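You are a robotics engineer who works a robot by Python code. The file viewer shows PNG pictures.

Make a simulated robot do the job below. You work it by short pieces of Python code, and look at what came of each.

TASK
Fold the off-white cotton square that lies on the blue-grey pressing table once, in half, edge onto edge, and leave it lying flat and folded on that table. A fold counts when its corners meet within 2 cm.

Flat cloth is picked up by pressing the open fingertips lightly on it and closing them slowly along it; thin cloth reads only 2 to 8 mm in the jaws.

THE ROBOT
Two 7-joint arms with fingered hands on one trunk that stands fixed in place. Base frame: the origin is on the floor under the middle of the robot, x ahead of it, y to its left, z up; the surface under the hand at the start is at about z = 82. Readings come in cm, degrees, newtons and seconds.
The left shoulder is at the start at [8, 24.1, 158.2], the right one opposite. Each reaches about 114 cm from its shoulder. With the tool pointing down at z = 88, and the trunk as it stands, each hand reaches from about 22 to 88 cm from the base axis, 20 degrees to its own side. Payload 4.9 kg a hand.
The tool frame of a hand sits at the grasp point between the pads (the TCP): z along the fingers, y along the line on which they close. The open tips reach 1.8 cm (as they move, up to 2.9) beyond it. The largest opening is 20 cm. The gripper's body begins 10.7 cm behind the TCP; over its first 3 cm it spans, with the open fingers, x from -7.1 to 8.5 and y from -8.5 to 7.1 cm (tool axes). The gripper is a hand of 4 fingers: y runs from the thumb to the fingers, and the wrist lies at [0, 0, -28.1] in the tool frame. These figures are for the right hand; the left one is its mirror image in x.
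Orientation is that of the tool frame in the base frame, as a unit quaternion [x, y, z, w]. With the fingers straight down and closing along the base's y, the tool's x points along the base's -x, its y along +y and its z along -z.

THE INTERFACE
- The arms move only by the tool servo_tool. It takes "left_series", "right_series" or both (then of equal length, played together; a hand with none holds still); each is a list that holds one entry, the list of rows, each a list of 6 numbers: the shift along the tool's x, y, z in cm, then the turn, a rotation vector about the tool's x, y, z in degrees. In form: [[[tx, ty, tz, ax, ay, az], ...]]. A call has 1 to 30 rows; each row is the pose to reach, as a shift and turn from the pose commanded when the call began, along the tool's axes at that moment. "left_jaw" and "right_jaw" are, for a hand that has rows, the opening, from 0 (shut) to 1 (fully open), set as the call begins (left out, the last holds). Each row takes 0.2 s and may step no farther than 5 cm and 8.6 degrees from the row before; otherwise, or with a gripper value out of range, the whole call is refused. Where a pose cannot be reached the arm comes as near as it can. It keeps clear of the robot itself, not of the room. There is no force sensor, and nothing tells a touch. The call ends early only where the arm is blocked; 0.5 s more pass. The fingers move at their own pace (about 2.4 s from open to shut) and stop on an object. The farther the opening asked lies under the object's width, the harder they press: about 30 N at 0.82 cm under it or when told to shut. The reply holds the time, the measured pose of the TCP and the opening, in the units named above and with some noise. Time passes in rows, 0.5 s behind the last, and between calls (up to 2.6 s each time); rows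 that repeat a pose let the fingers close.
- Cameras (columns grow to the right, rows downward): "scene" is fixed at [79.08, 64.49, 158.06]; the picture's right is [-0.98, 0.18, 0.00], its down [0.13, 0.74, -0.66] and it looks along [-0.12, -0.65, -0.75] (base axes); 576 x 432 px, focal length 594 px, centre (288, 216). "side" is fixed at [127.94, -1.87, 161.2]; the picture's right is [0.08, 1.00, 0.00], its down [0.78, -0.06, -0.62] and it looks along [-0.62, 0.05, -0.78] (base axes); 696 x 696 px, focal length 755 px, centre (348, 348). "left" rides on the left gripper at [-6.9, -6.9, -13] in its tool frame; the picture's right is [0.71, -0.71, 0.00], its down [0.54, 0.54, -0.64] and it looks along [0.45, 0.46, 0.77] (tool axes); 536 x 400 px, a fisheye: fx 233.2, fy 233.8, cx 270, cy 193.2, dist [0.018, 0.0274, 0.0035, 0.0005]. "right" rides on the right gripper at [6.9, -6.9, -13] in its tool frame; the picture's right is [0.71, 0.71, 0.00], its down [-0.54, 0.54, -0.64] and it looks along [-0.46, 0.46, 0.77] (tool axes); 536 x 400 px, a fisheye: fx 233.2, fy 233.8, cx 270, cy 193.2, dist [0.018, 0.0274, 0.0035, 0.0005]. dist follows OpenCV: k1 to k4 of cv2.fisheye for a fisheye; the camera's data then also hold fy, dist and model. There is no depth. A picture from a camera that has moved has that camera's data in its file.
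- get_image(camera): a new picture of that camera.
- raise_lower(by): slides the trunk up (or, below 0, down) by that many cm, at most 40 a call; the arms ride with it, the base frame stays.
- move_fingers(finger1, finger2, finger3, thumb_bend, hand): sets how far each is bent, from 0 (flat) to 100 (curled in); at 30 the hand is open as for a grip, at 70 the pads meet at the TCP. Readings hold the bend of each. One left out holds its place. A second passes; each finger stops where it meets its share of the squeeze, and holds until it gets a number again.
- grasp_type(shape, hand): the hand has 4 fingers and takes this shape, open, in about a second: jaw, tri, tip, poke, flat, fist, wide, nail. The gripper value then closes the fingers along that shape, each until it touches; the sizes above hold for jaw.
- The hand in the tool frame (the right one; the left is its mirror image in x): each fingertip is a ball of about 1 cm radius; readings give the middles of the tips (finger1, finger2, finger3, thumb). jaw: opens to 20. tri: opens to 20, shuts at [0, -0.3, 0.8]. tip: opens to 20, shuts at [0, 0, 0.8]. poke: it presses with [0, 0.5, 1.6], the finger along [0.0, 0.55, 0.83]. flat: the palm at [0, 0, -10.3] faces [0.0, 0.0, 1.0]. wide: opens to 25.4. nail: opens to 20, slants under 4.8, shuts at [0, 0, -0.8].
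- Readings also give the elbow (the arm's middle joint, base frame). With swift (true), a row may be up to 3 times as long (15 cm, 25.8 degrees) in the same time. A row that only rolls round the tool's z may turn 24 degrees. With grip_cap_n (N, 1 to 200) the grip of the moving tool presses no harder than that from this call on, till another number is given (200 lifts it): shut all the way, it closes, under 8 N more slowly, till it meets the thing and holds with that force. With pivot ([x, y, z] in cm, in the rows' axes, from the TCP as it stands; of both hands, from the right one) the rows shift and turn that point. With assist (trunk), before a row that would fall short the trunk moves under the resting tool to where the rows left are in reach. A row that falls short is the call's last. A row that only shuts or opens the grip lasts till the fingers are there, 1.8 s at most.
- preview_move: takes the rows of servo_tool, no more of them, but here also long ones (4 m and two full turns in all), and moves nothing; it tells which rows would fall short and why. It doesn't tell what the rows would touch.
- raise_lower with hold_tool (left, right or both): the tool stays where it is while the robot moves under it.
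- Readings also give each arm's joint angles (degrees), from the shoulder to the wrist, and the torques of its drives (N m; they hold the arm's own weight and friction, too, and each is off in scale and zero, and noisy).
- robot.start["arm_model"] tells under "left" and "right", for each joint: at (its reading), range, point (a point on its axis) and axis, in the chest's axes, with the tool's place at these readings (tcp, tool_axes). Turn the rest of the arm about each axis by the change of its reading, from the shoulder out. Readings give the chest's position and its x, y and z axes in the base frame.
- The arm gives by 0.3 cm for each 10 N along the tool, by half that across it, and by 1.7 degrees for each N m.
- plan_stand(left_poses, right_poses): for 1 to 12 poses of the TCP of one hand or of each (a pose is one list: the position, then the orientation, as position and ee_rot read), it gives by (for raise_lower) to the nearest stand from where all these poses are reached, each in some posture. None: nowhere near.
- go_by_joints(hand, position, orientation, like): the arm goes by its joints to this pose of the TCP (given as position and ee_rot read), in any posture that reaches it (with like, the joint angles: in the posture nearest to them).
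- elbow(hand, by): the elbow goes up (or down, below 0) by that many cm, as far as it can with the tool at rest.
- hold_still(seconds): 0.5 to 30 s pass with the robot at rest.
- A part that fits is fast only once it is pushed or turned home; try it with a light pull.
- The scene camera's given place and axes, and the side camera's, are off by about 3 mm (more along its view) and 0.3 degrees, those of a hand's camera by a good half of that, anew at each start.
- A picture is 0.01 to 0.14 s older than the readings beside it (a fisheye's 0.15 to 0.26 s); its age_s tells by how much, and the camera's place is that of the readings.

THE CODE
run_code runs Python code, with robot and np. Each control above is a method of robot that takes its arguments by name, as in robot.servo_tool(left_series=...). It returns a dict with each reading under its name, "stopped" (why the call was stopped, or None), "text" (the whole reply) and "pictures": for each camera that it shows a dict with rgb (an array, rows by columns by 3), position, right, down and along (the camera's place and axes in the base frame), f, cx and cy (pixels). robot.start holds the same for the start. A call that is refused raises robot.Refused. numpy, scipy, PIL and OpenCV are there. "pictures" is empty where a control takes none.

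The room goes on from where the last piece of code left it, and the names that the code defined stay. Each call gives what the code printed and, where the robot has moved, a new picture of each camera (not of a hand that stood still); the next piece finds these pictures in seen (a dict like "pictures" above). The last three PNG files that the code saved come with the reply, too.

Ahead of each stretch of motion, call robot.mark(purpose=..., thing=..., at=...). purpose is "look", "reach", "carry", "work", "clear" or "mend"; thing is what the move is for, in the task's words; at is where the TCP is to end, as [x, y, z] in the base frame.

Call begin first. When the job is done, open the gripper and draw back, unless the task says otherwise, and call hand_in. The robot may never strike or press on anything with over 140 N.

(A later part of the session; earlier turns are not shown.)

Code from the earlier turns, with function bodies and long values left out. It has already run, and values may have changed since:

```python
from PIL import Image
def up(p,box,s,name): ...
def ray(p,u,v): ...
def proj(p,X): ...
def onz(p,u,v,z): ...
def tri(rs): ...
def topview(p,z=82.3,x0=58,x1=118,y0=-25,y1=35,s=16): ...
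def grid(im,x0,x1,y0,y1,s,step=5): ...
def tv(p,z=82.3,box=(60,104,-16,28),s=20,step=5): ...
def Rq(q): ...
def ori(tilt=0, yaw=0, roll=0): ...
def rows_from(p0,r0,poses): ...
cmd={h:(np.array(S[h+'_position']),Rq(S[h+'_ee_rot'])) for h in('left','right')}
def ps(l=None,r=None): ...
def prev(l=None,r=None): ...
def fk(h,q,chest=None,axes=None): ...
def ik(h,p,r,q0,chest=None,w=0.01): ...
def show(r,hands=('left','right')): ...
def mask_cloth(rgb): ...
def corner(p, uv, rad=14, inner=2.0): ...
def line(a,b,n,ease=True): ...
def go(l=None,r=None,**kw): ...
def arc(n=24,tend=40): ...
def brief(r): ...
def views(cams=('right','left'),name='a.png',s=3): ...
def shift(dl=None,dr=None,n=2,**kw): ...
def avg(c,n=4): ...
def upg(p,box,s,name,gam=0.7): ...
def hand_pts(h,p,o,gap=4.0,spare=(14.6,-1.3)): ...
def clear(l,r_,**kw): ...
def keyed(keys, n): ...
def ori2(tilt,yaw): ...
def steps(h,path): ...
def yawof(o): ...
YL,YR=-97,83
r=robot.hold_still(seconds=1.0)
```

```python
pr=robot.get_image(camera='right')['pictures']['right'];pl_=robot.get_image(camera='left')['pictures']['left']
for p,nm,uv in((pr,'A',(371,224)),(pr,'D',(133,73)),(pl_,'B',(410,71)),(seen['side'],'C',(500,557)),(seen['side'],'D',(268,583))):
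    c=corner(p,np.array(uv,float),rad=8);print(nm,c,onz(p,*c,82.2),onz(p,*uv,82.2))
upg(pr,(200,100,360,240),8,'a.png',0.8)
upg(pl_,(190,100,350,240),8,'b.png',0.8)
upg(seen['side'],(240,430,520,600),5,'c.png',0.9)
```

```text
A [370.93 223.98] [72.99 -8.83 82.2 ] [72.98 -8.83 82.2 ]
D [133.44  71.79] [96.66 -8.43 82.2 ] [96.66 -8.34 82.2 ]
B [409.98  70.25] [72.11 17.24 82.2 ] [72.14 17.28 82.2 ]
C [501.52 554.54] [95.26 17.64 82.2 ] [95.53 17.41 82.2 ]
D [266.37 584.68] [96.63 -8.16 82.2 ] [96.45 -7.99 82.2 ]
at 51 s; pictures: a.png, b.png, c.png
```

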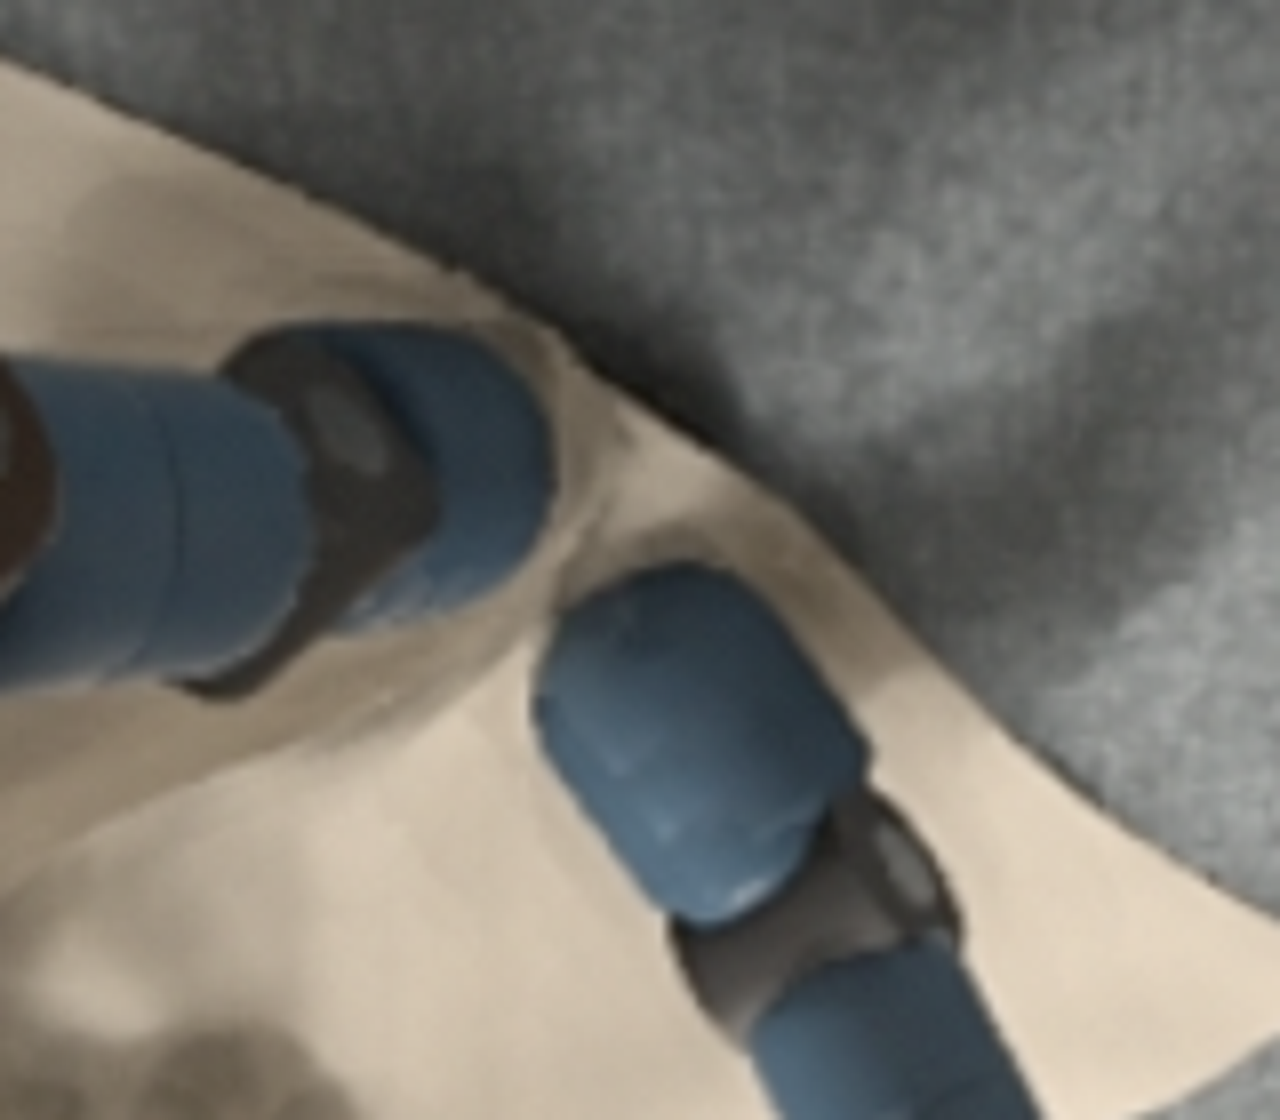

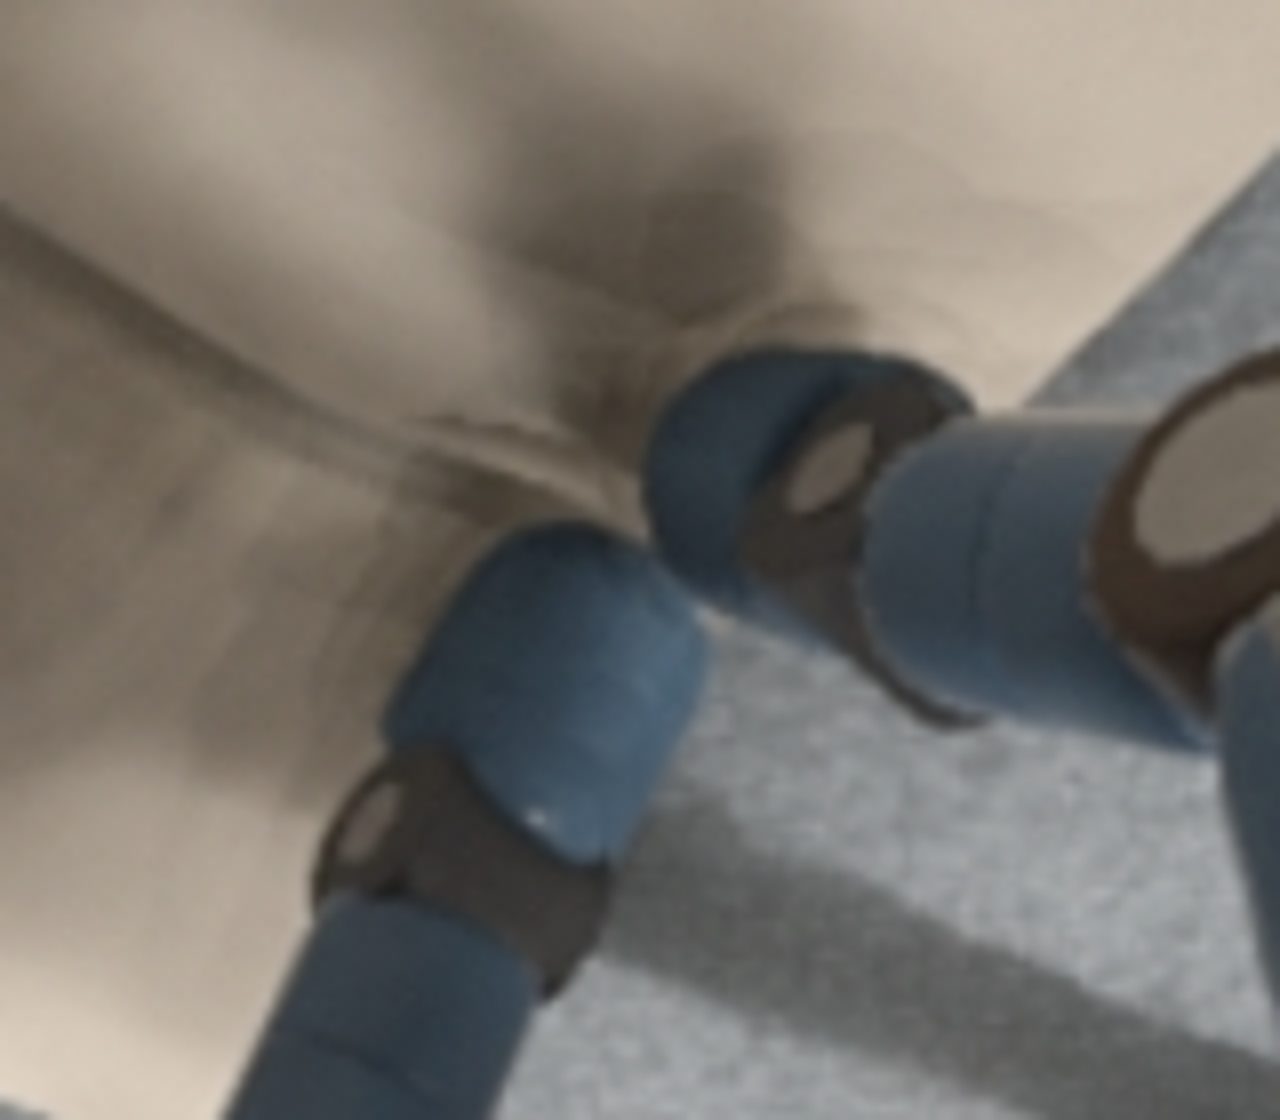

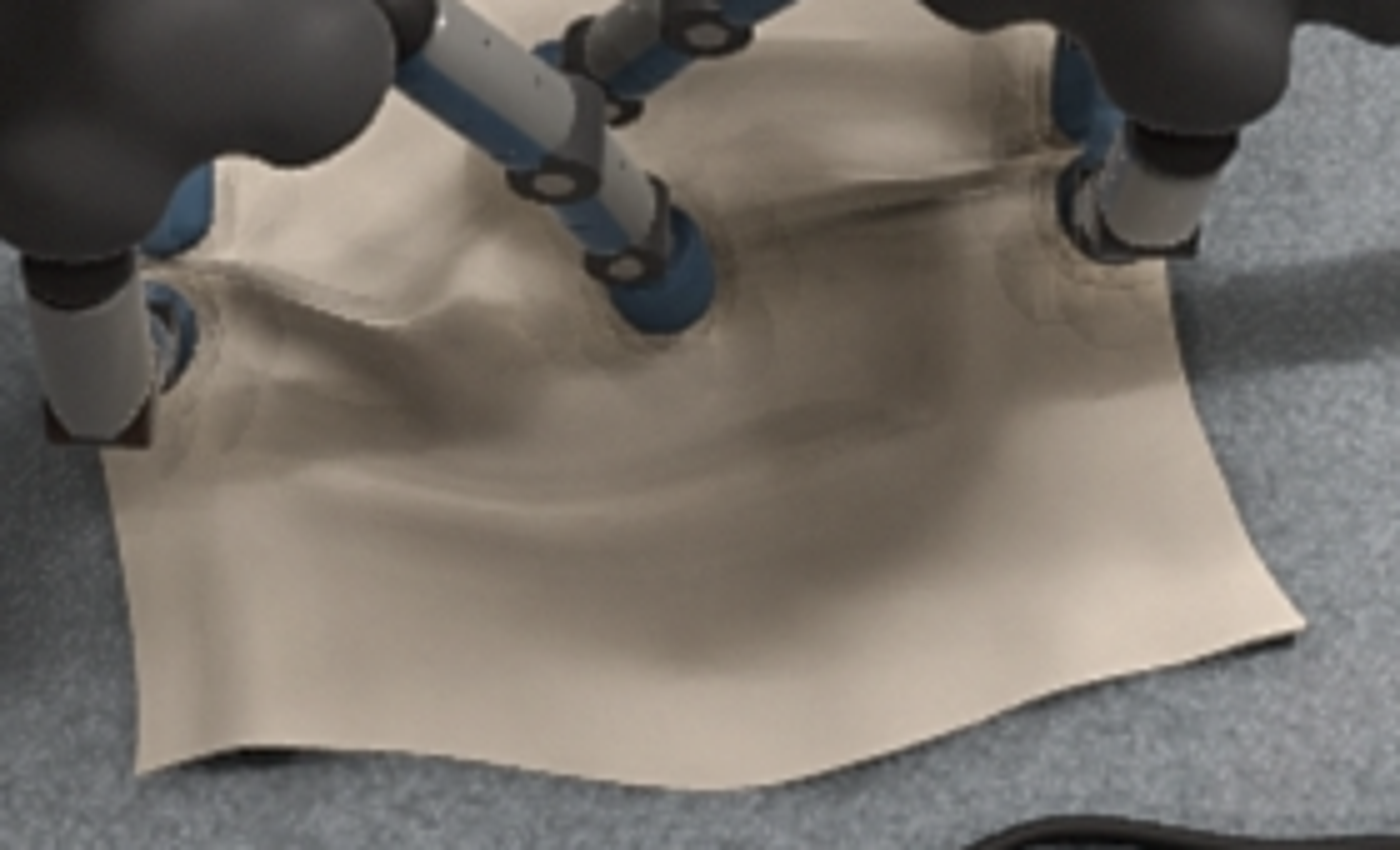

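```python
r=robot.move_fingers(finger1=0,finger2=77,finger3=0,thumb_bend=75,hand='right')
brief(r);print(r['left_bend'],r['right_bend'],r['right_fingertips']);views()
```

```text
left [84.08, 14.87, 84.03] gap 0.1 tips [[0.44, 0.79], [-1.34, 0.83]] near [11.5, -0.03, 0.67] tau [0.41, 23.68, 12.4, 4.67, 0.4, -0.48, 0.0]
right [84.95, -7.68, 83.81] gap 11.13 tips [[0.89, 0.27], [-1.1, 0.42]] near [12.65, 0.01, 0.09] tau [-0.46, 38.94, 6.85, 8.33, 0.03, -0.45, 0.14]
stopped None t 52.6 [0.7, 0.06, 114.48]
[26.0, 71.0, 26.0, 68.0] [20.0, 72.0, 20.0, 67.0] [[12.65, 0.01, 0.09], [0.0, 0.89, 0.27], [-12.46, -0.02, 0.1], [0.03, -1.1, 0.42]]
at 53 s; pictures: scene, right, side, a.png
```

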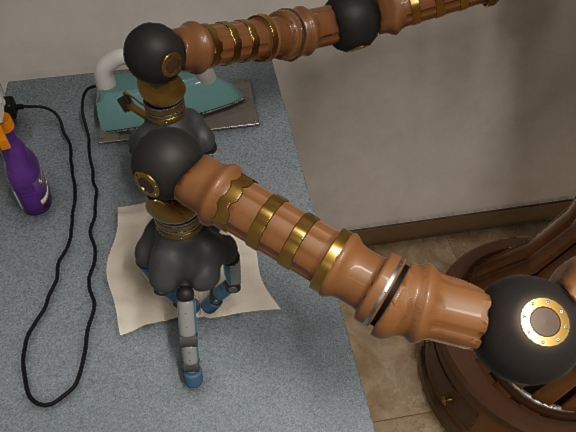

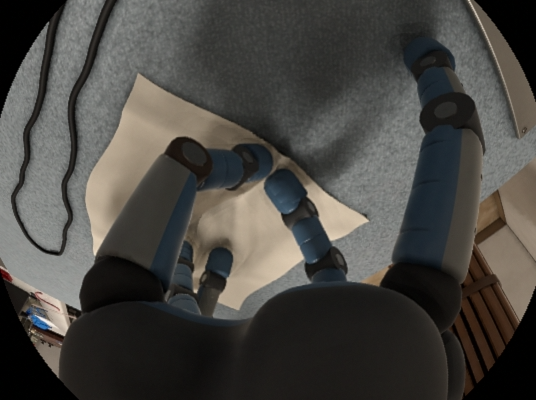

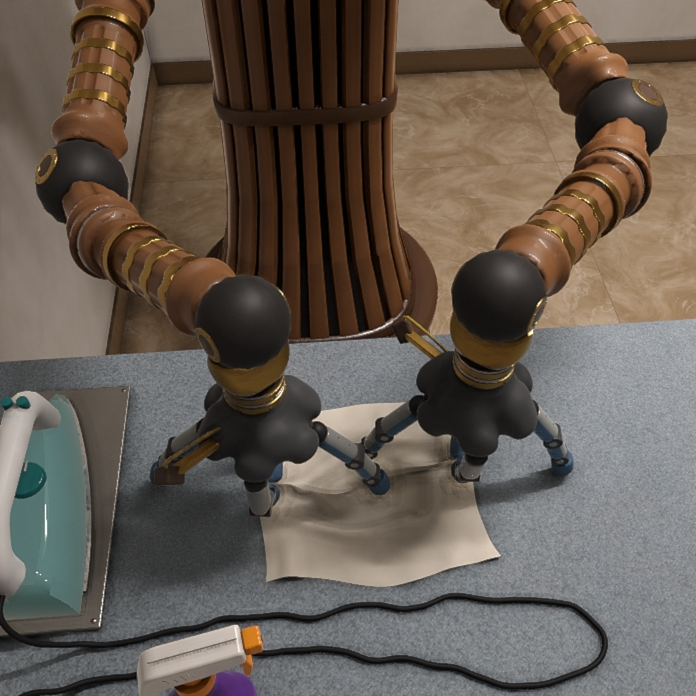

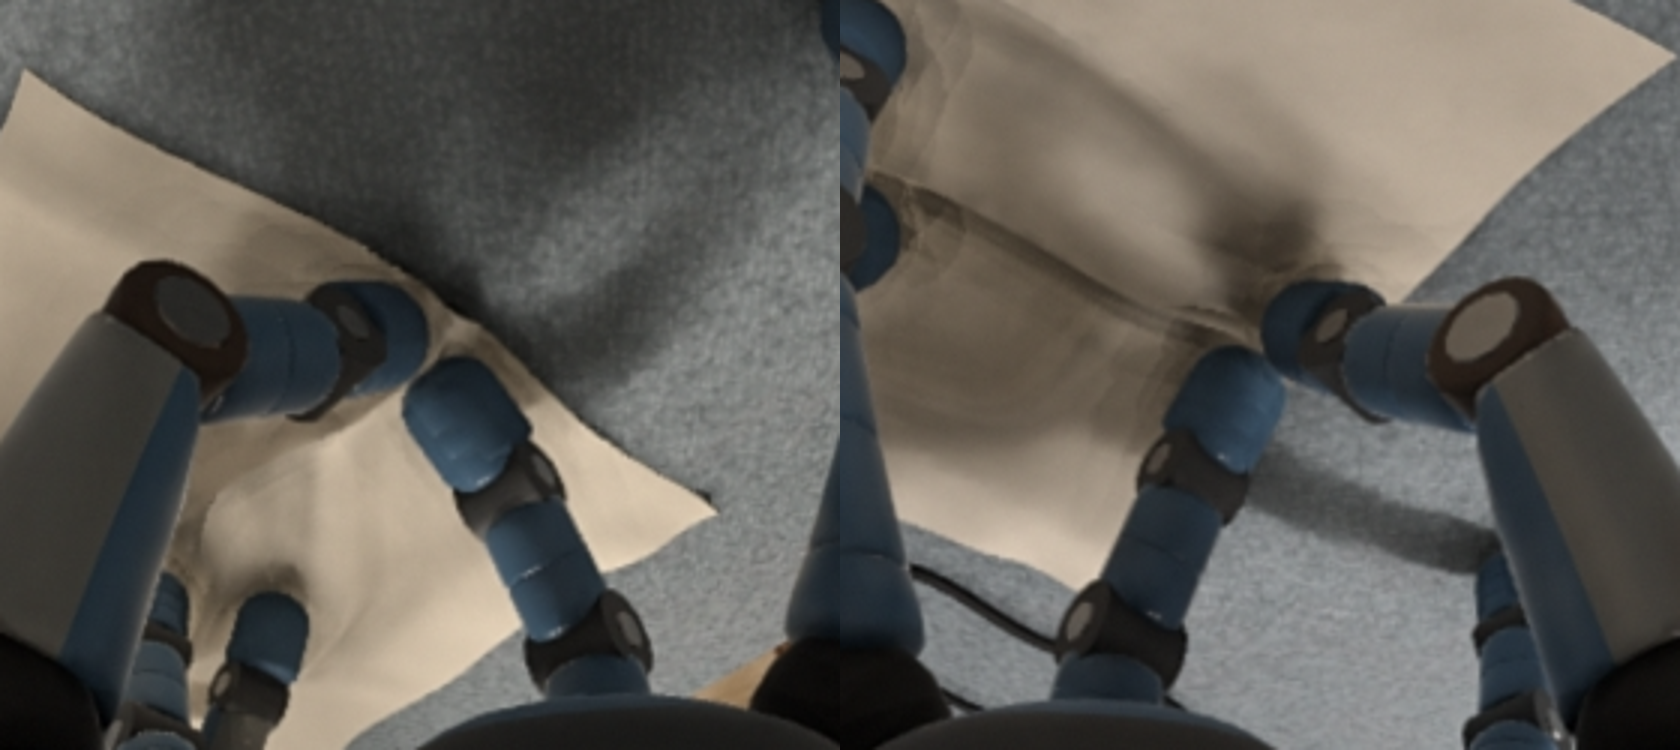

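```python
robot.mark(purpose='work',thing='off-white cotton square (lift by its middle so that it folds)',at=[86,-7.7,98])
r=shift([0.2,0.1,4.0],[0.2,-0.1,4.4],n=7)
brief(r);print(r['left_bend'],r['right_bend'],r['right_fingertips']);views()
```

```text
left err [ 0.01 -0.1  -0.2 ] rot [0.25 0.07 0.11]
right err [ 0.12 -0.11  0.11] rot [-0.06  0.41  0.11]
left [83.96, 14.9, 87.68] gap 0.09 tips [[0.44, 0.79], [-1.34, 0.83]] near [11.5, -0.03, 0.67] tau [0.04, 27.42, 16.5, 5.45, -0.1, -0.03, 0.02]
right [85.17, -7.96, 87.96] gap 12.62 tips [[1.13, 0.45], [-0.85, 0.57]] near [13.93, 0.02, -1.08] tau [0.14, 41.5, 8.23, 6.97, -0.4, -0.06, 0.26]
stopped None t 55.3 [0.7, 0.09, 114.26]
[26.0, 71.0, 26.0, 68.0] [3.0, 71.0, 0.0, 70.0] [[13.93, 0.02, -1.08], [-0.01, 1.13, 0.45], [-13.96, 0.02, -1.03], [0.01, -0.85, 0.57]]
at 55 s; pictures: scene, right, left, side, a.png
```

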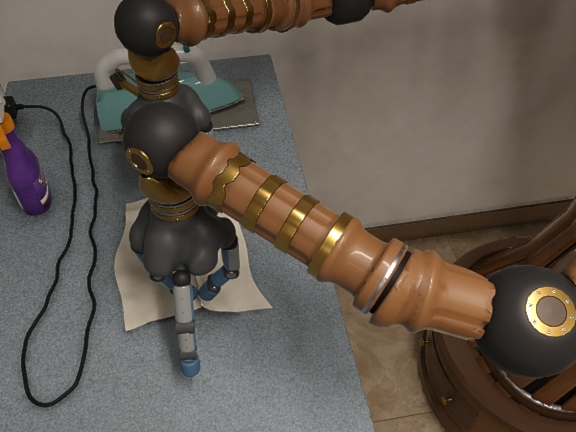

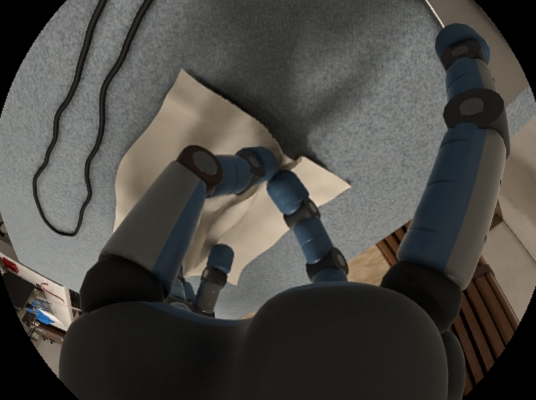

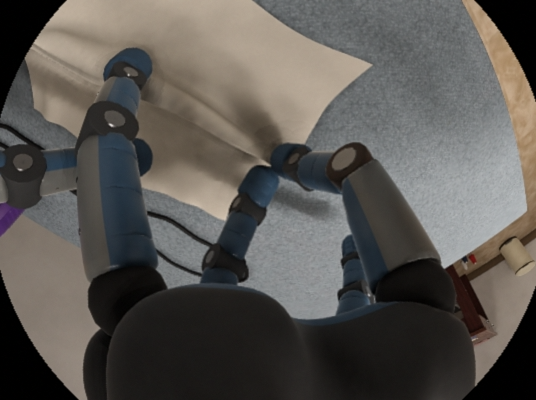

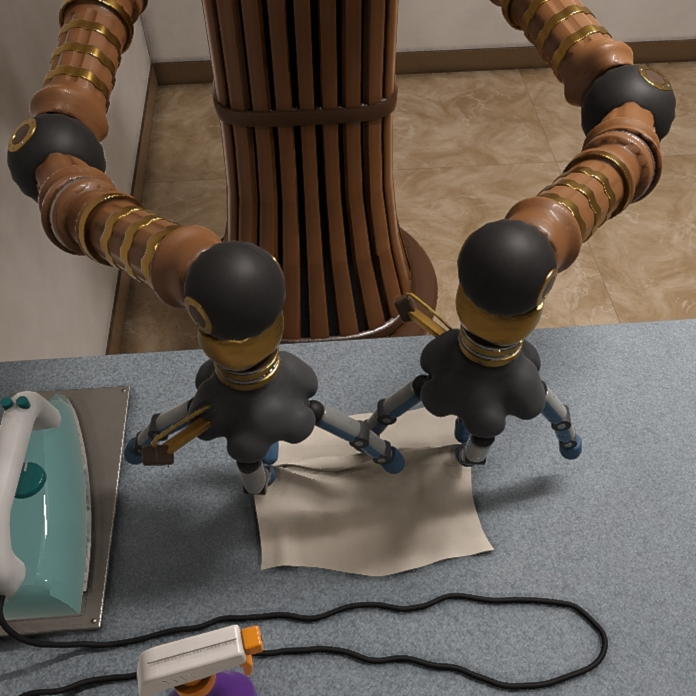

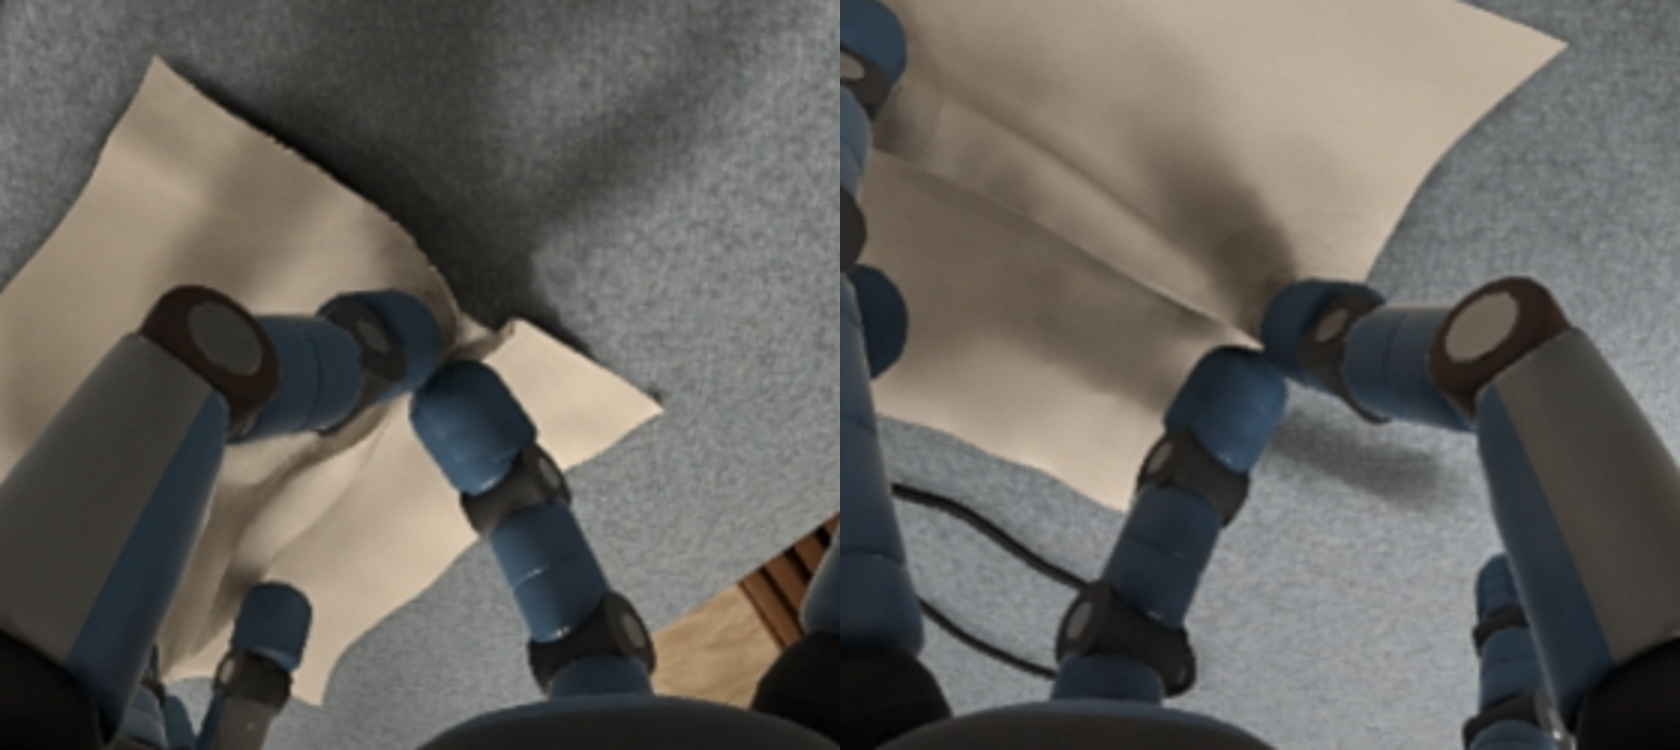

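```python
r=robot.raise_lower(by=10.5)
for h in cmd: cmd[h]=(cmd[h][0]+[0,0,10.5],cmd[h][1])
show(r);print(r['left_elbow'],r['right_elbow'],cmd['left'][0],cmd['right'][0])
```

```text
t 57.2 stopped None chest [0.82, -0.08, 124.87]
left [84.1  15.03 98.03] z [-0.001, 0.004, -1.0] gap 0.09 bend [26.0, 71.0, 26.0, 68.0]
   tips [[-11.57, -0.05, 0.69], [0.03, 0.44, 0.79], [11.5, -0.03, 0.67], [0.07, -1.34, 0.83]]
   q [23.7, 79.6, -70.7, 68.3, 72.5, -103.4, 33.8] tau [-0.13, 27.6, 16.72, 5.55, 0.0, 0.01, 0.04]
right [85.11 -7.92 98.43] z [-0.007, -0.001, -1.0] gap 12.62 bend [3.0, 71.0, 0.0, 70.0]
   tips [[13.93, 0.02, -1.08], [-0.01, 1.13, 0.45], [-13.96, 0.02, -1.03], [0.04, -0.72, 0.57]]
   q [13.6, 76.3, -60.8, 61.7, 62.7, -107.6, -132.9] tau [0.1, 41.72, 7.85, 7.3, -0.26, -0.14, 0.18]
[49.95, 38.46, 118.21] [51.3, -31.21, 116.16] [83.95 15.   98.38] [85.05 -7.85 98.35]
at 57 s; pictures: scene, right, left, side
```

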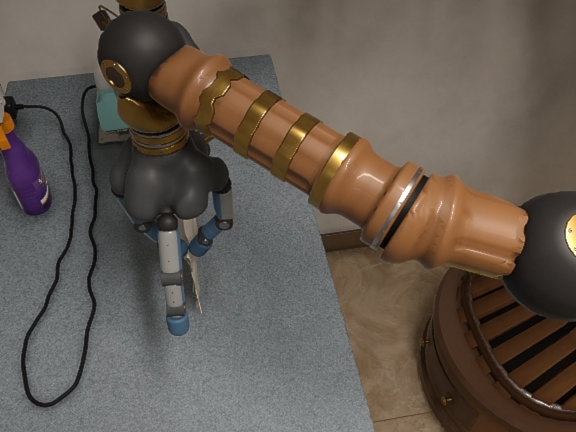

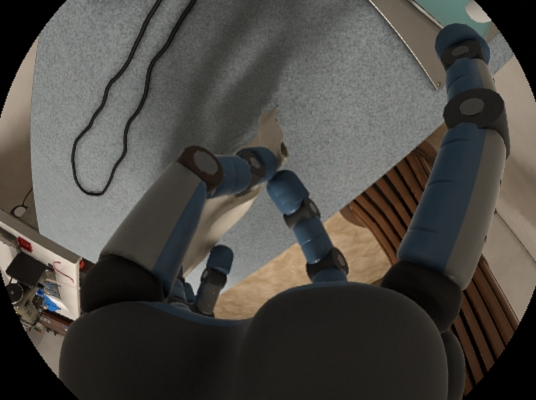

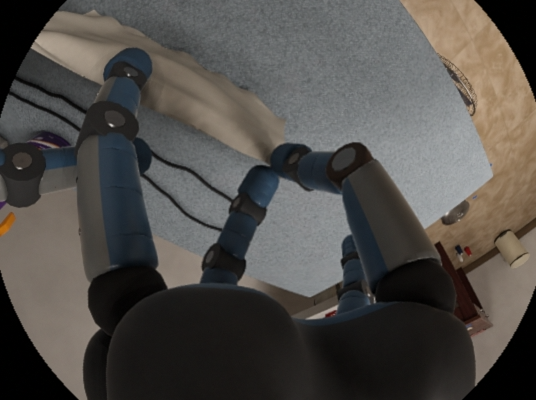

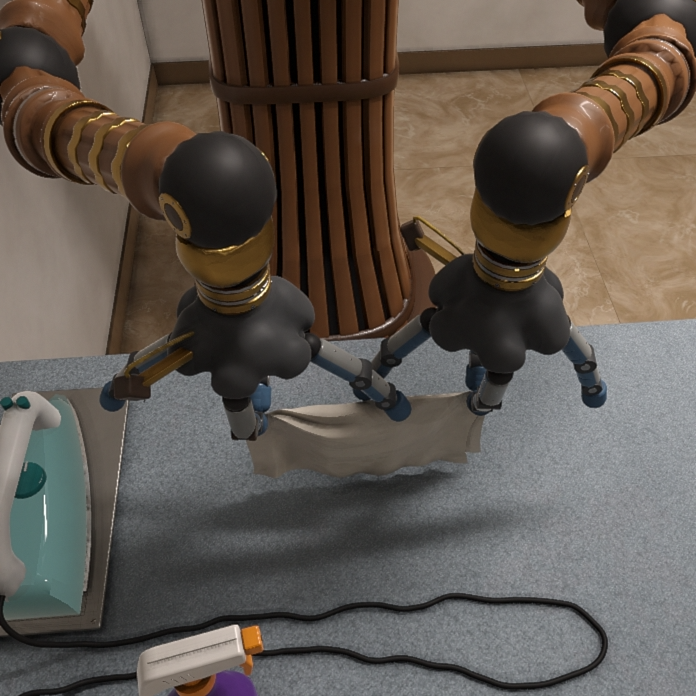

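```python
H=dict(side=avg('side',3),left=avg('left',2),right=avg('right',2),scene=avg('scene',2))
upg(H['side'],(230,370,510,500),6,'a.png',0.8)
upg(H['left'],(10,0,330,200),5,'b.png',0.7)
a=Image.fromarray((255*(H['right']['rgb']/255.)**.7).astype('u1')).crop((230,80,330,200)).resize((800,960),Image.BICUBIC)
b=Image.fromarray((255*(H['scene']['rgb']/255.)**.7).astype('u1')).crop((150,205,250,325)).resize((800,960),Image.BICUBIC)
Image.fromarray(np.hstack([a,b])).save('c.png')
```

```text
at 59 s; pictures: a.png, b.png, c.png
```

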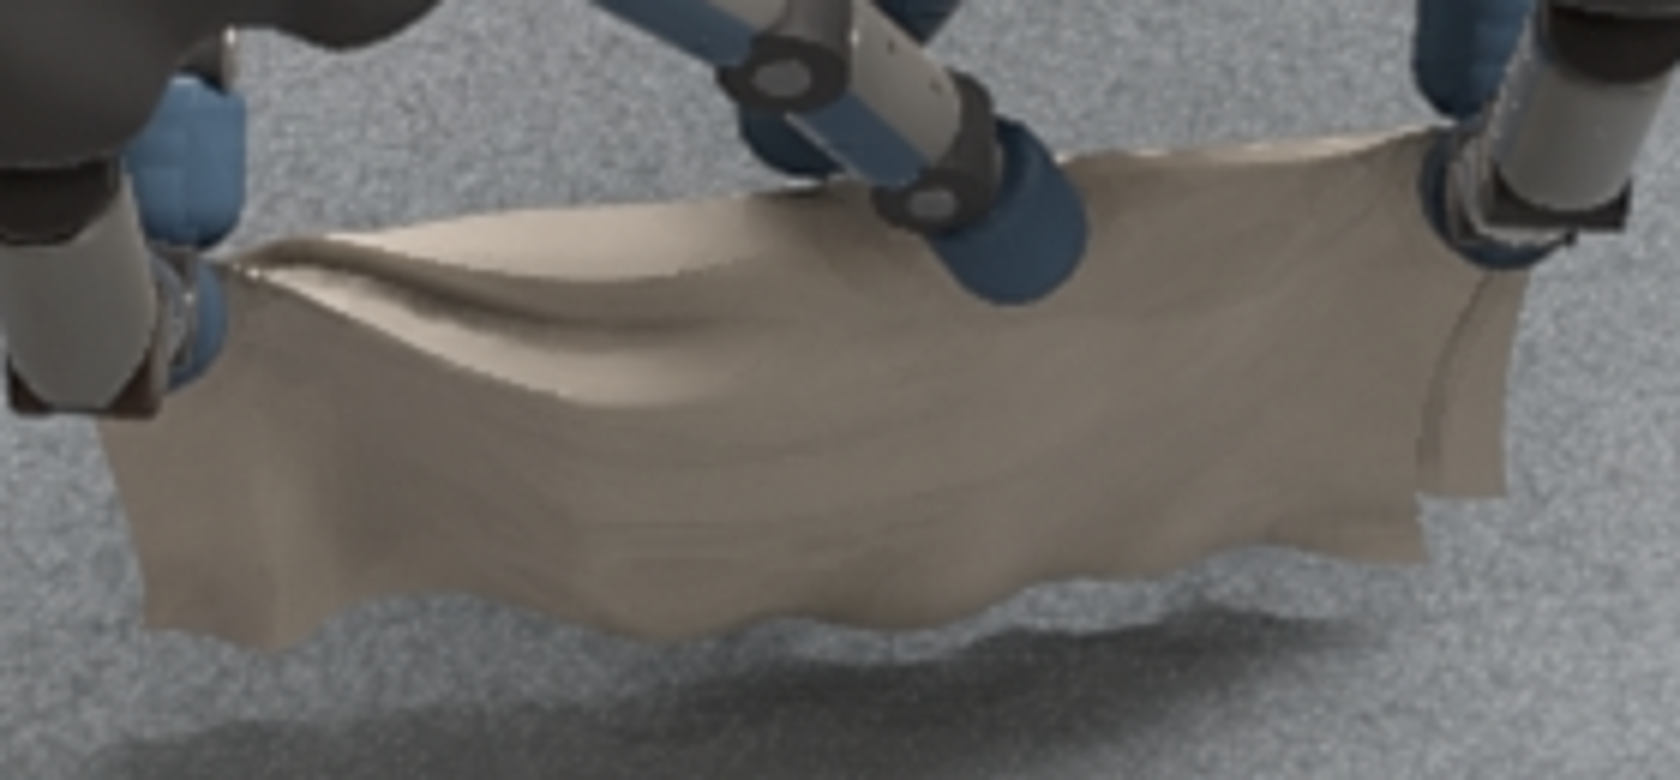

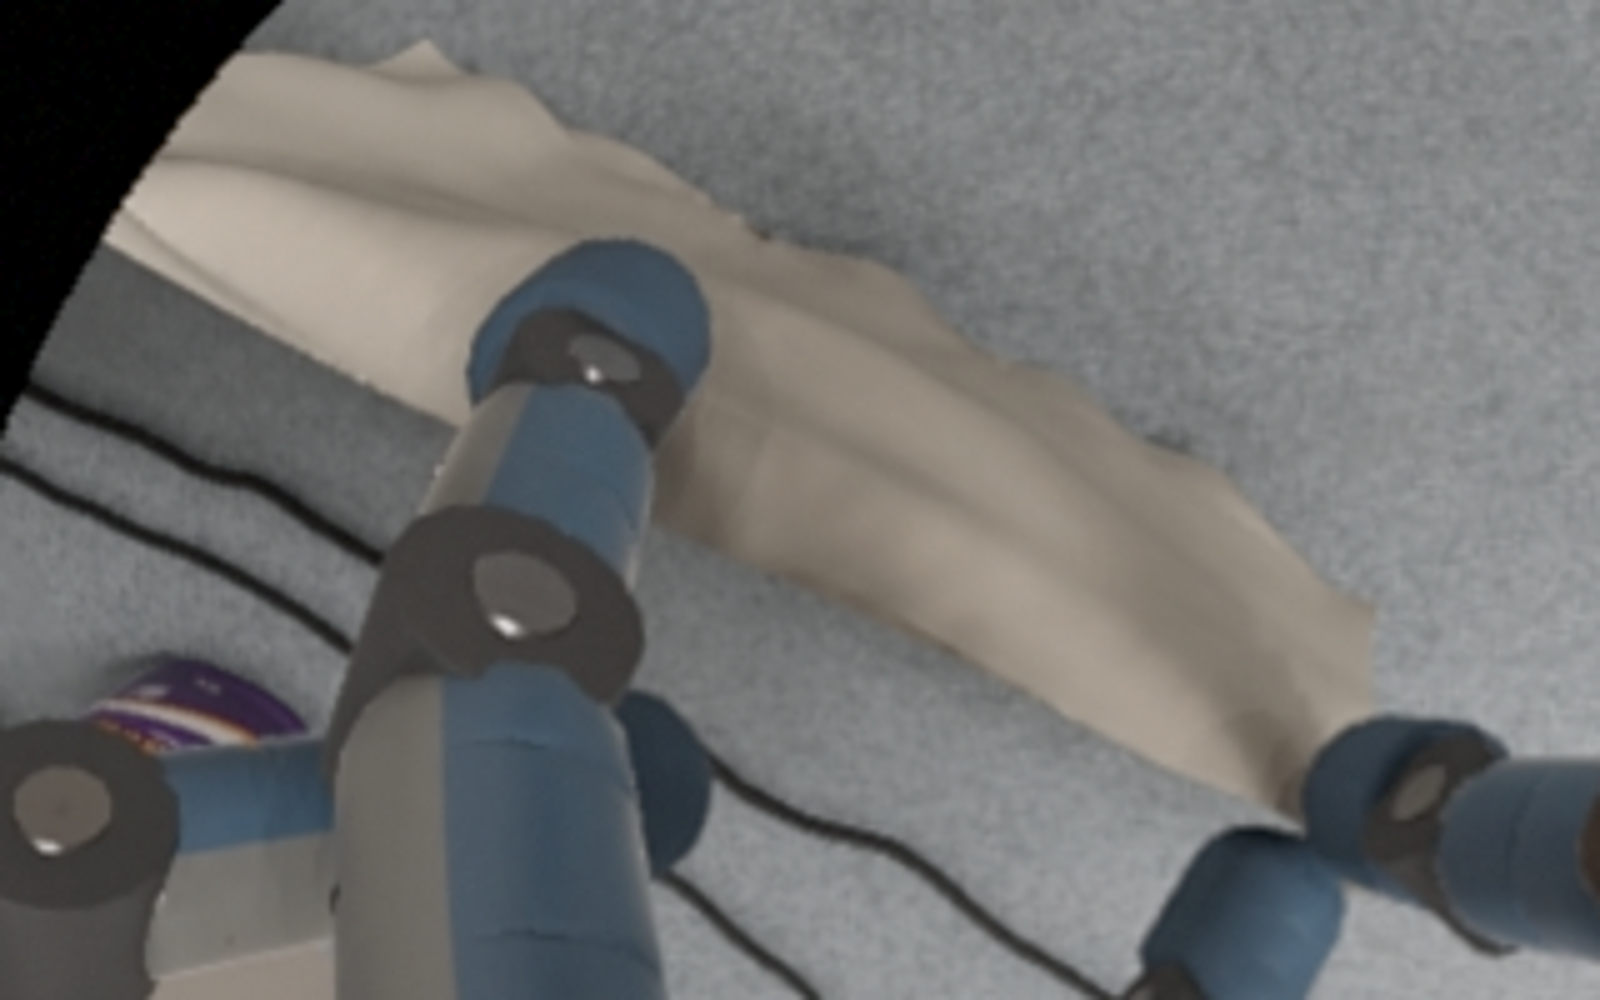

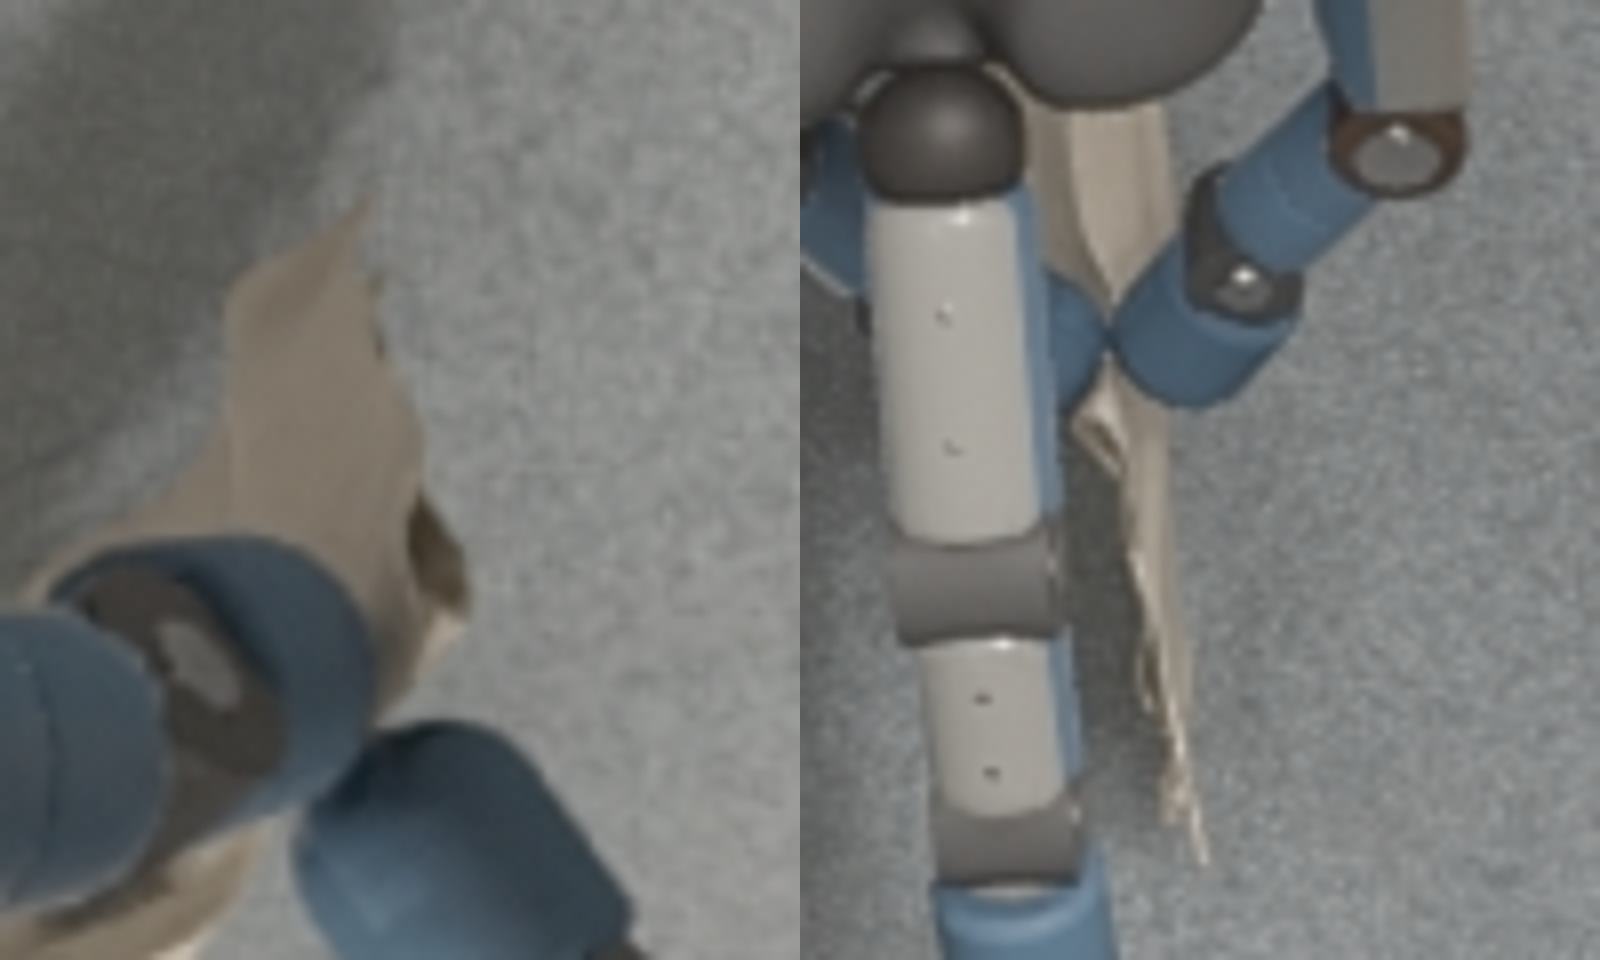

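```python
def T(*o): 
    X,e=tri([ray(H[n],u-.5,v-.5) for n,u,v in o]);return X,np.round(e,2)
print('B',T(('side',480.8,452.5),('left',285,122)),T(('side',480.8,452.5),('scene',200.6,312.8)))
print('C',T(('side',468,463.7),('scene',196,307.5)),T(('side',468,463.7),('scene',200.6,312.8)))
print('D',T(('side',254.5,474.7),('right',275.6,104.6)))
print('A',T(('left',95.6,8),('right',277.5,115)),T(('left',95.6,8),('right',275.6,104.6)),T(('left',95.6,8),('side',254.5,474.7)))
for uv in((272,478.5),(305,469),(340,477),(380,475),(440,461)):
    o,d=ray(H['side'],*uv);print(uv,o+d*(84.8-o[0])/d[0])
```

```text
B (array([83.69, 17.12, 84.72]), array([0.01, 0.01])) (array([83.49, 16.98, 84.8 ]), array([0.26, 0.26]))
C (array([84.21, 15.4 , 83.84]), array([0.36, 0.36])) (array([83.64, 15.67, 82.74]), array([0.31, 0.31]))
D (array([85.4 , -9.21, 85.99]), array([0.16, 0.16]))
A (array([84.26, -8.52, 85.73]), array([0.26, 0.26])) (array([84.79, -9.21, 84.6 ]), array([0.47, 0.47])) (array([84.42, -9.32, 84.64]), array([0.11, 0.11]))
(272, 478.5) [84.8  -7.24 83.89]
(305, 469) [84.8  -3.36 85.54]
(340, 477) [84.8   0.6  83.12]
(380, 475) [84.8   5.29 82.93]
(440, 461) [84.8  12.16 85.23]
at 59 s; pictures: none, as the robot has not moved
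```

```python
pl,pr_=cmd['left'][0],cmd['right'][0]
def pair(keys,n):
    # keys: row, dx, z, tilt  (both hands together; the line between them stays)
    kl=[(k[0],pl[0]+k[1],pl[1],k[2]+0.25*min(1,k[0]/4 if keys[0][1]==0 else 1),k[3],YL) for k in keys]
    kr=[(k[0],pr_[0]+k[1],pr_[1],k[2]-0.25*min(1,k[0]/4 if keys[0][1]==0 else 1),k[3],YR) for k in keys]
    return keyed(kl,n),keyed(kr,n)
def ease_keys(n,dx,z0,z1):
    return [(i,dx*(3*(i/n)**2-2*(i/n)**3),z0+(z1-z0)*np.sin(np.pi*min(i/n,1))**1 if False else z0+(z1-z0)*np.sin(np.pi*i/n),0) for i in range(n+1)]
l1,r1=pair(ease_keys(11,-18.3,98.37,99.2),11)
lay=[(0,-18.3,98.37,0),(2,-17.3,97.8,0),(5,-14.0,95.6,-1),(9,-9.2,91.7,-5),(13,-4.6,87.6,-9),(16,-2.0,85.3,-12),(18,-1.0,84.6,-12)]
l2,r2=pair(lay,18)
print(steps('left',l1+l2),steps('right',r1+r2),clear(l1+l2,r1+r2,gap=0,spare=(13,0)).min(0))
print(prev(l1+l2,r1+r2))
q=np.array(r['right_joint angles']);ch=np.array(r['chest position'])
for p_,o_ in (r1+r2)[::3]:
    q,e,el=ik('right',p_,o_,q,ch);print(p_,el,q[5],round(e,2))
```

```text
(np.float64(2.488580015026301), np.float64(1.2222222222222259)) (np.float64(2.488580015026301), np.float64(1.2222222222222225)) [ 1.4  82.71 82.21]
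every row is in reach
left fingertips at the last pose, as now bent (base frame): [[81.5, 3.4, 84.2], [83.4, 14.9, 83.7], [84.3, 26.3, 83.6], [81.6, 15.1, 84.1]]
right fingertips at the last pose, as now bent (base frame): [[82.6, -21.8, 85.9], [82.9, -7.8, 84.4], [86.0, 6.0, 85.1], [84.6, -8.0, 83.8]]
[84.62 -7.85 98.54] [ 51.78 -30.86 115.97] -107.54982635373109 0.0
[79.55 -7.85 98.87] [ 50.49 -34.07 113.22] -111.94662007901465 0.01
[72.25 -7.85 98.87] [ 48.64 -37.96 110.91] -114.99999999999999 0.01
[67.18 -7.85 98.35] [ 47.4  -40.5  110.16] -114.99999999999999 0.0
[67.75 -7.85 97.55] [ 47.36 -40.4  109.94] -114.20192698888526 0.0
[71.05 -7.85 95.35] [ 47.9  -39.25 110.14] -111.3747741341043 0.0
[74.65 -7.85 92.47] [ 48.82 -37.06 110.54] -108.63716908290743 0.0
[78.25 -7.85 89.34] [ 49.93 -33.91 111.24] -105.72943042798822 0.01
[81.42 -7.85 86.47] [ 51.09 -29.59 112.45] -102.99490844727784 0.01
[83.62 -7.85 84.63] [ 51.81 -25.24 113.84] -100.44167902060764 0.01
at 59 s; pictures: scene, side
```

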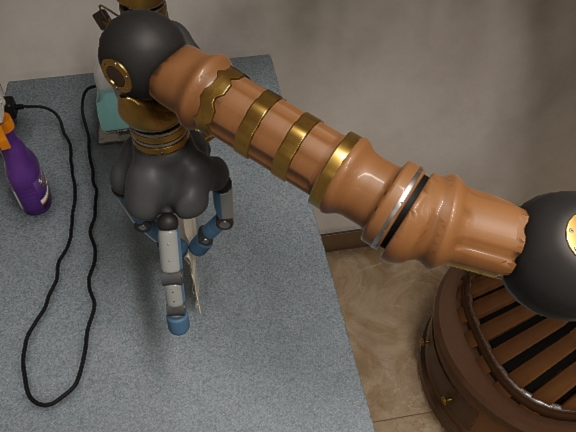

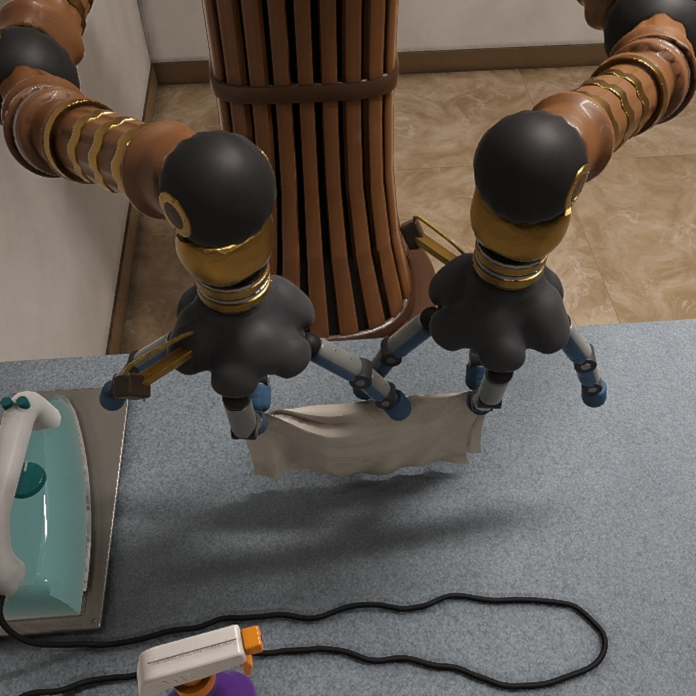

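```python
robot.mark(purpose='carry',thing='off-white cotton square (folded, to where its edges are to lie)',at=[66.75,-7.85,98.1])
r=go(l1,r1);brief(r);print(r['left_elbow'],r['right_elbow'],r['right_bend'],r['left_bend'])
upg(robot.get_image(camera='side')['pictures']['side'],(220,240,520,400),5,'a.png',0.8)
```

```text
left err [ 0.13 -0.1  -0.25] rot [ 0.24 -0.1   0.11]
right err [ 0.14 -0.14  0.02] rot [0.01 0.16 0.11]
left [65.78, 14.9, 98.37] gap 0.09 tips [[0.44, 0.79], [-1.34, 0.83]] near [11.5, -0.03, 0.67] tau [0.39, 21.28, 19.73, 0.9, 0.05, -0.06, -0.06]
right [66.89, -7.99, 98.14] gap 12.62 tips [[1.13, 0.45], [-0.72, 0.57]] near [13.93, 0.02, -1.08] tau [0.27, 32.3, 12.67, 2.36, -0.33, -0.24, 0.19]
stopped None t 61.1 [0.56, 0.04, 124.7]
[44.32, 50.57, 121.45] [47.82, -44.37, 119.44] [3.0, 71.0, 0.0, 70.0] [26.0, 71.0, 26.0, 68.0]
at 61 s; pictures: scene, right, left, side, a.png
```

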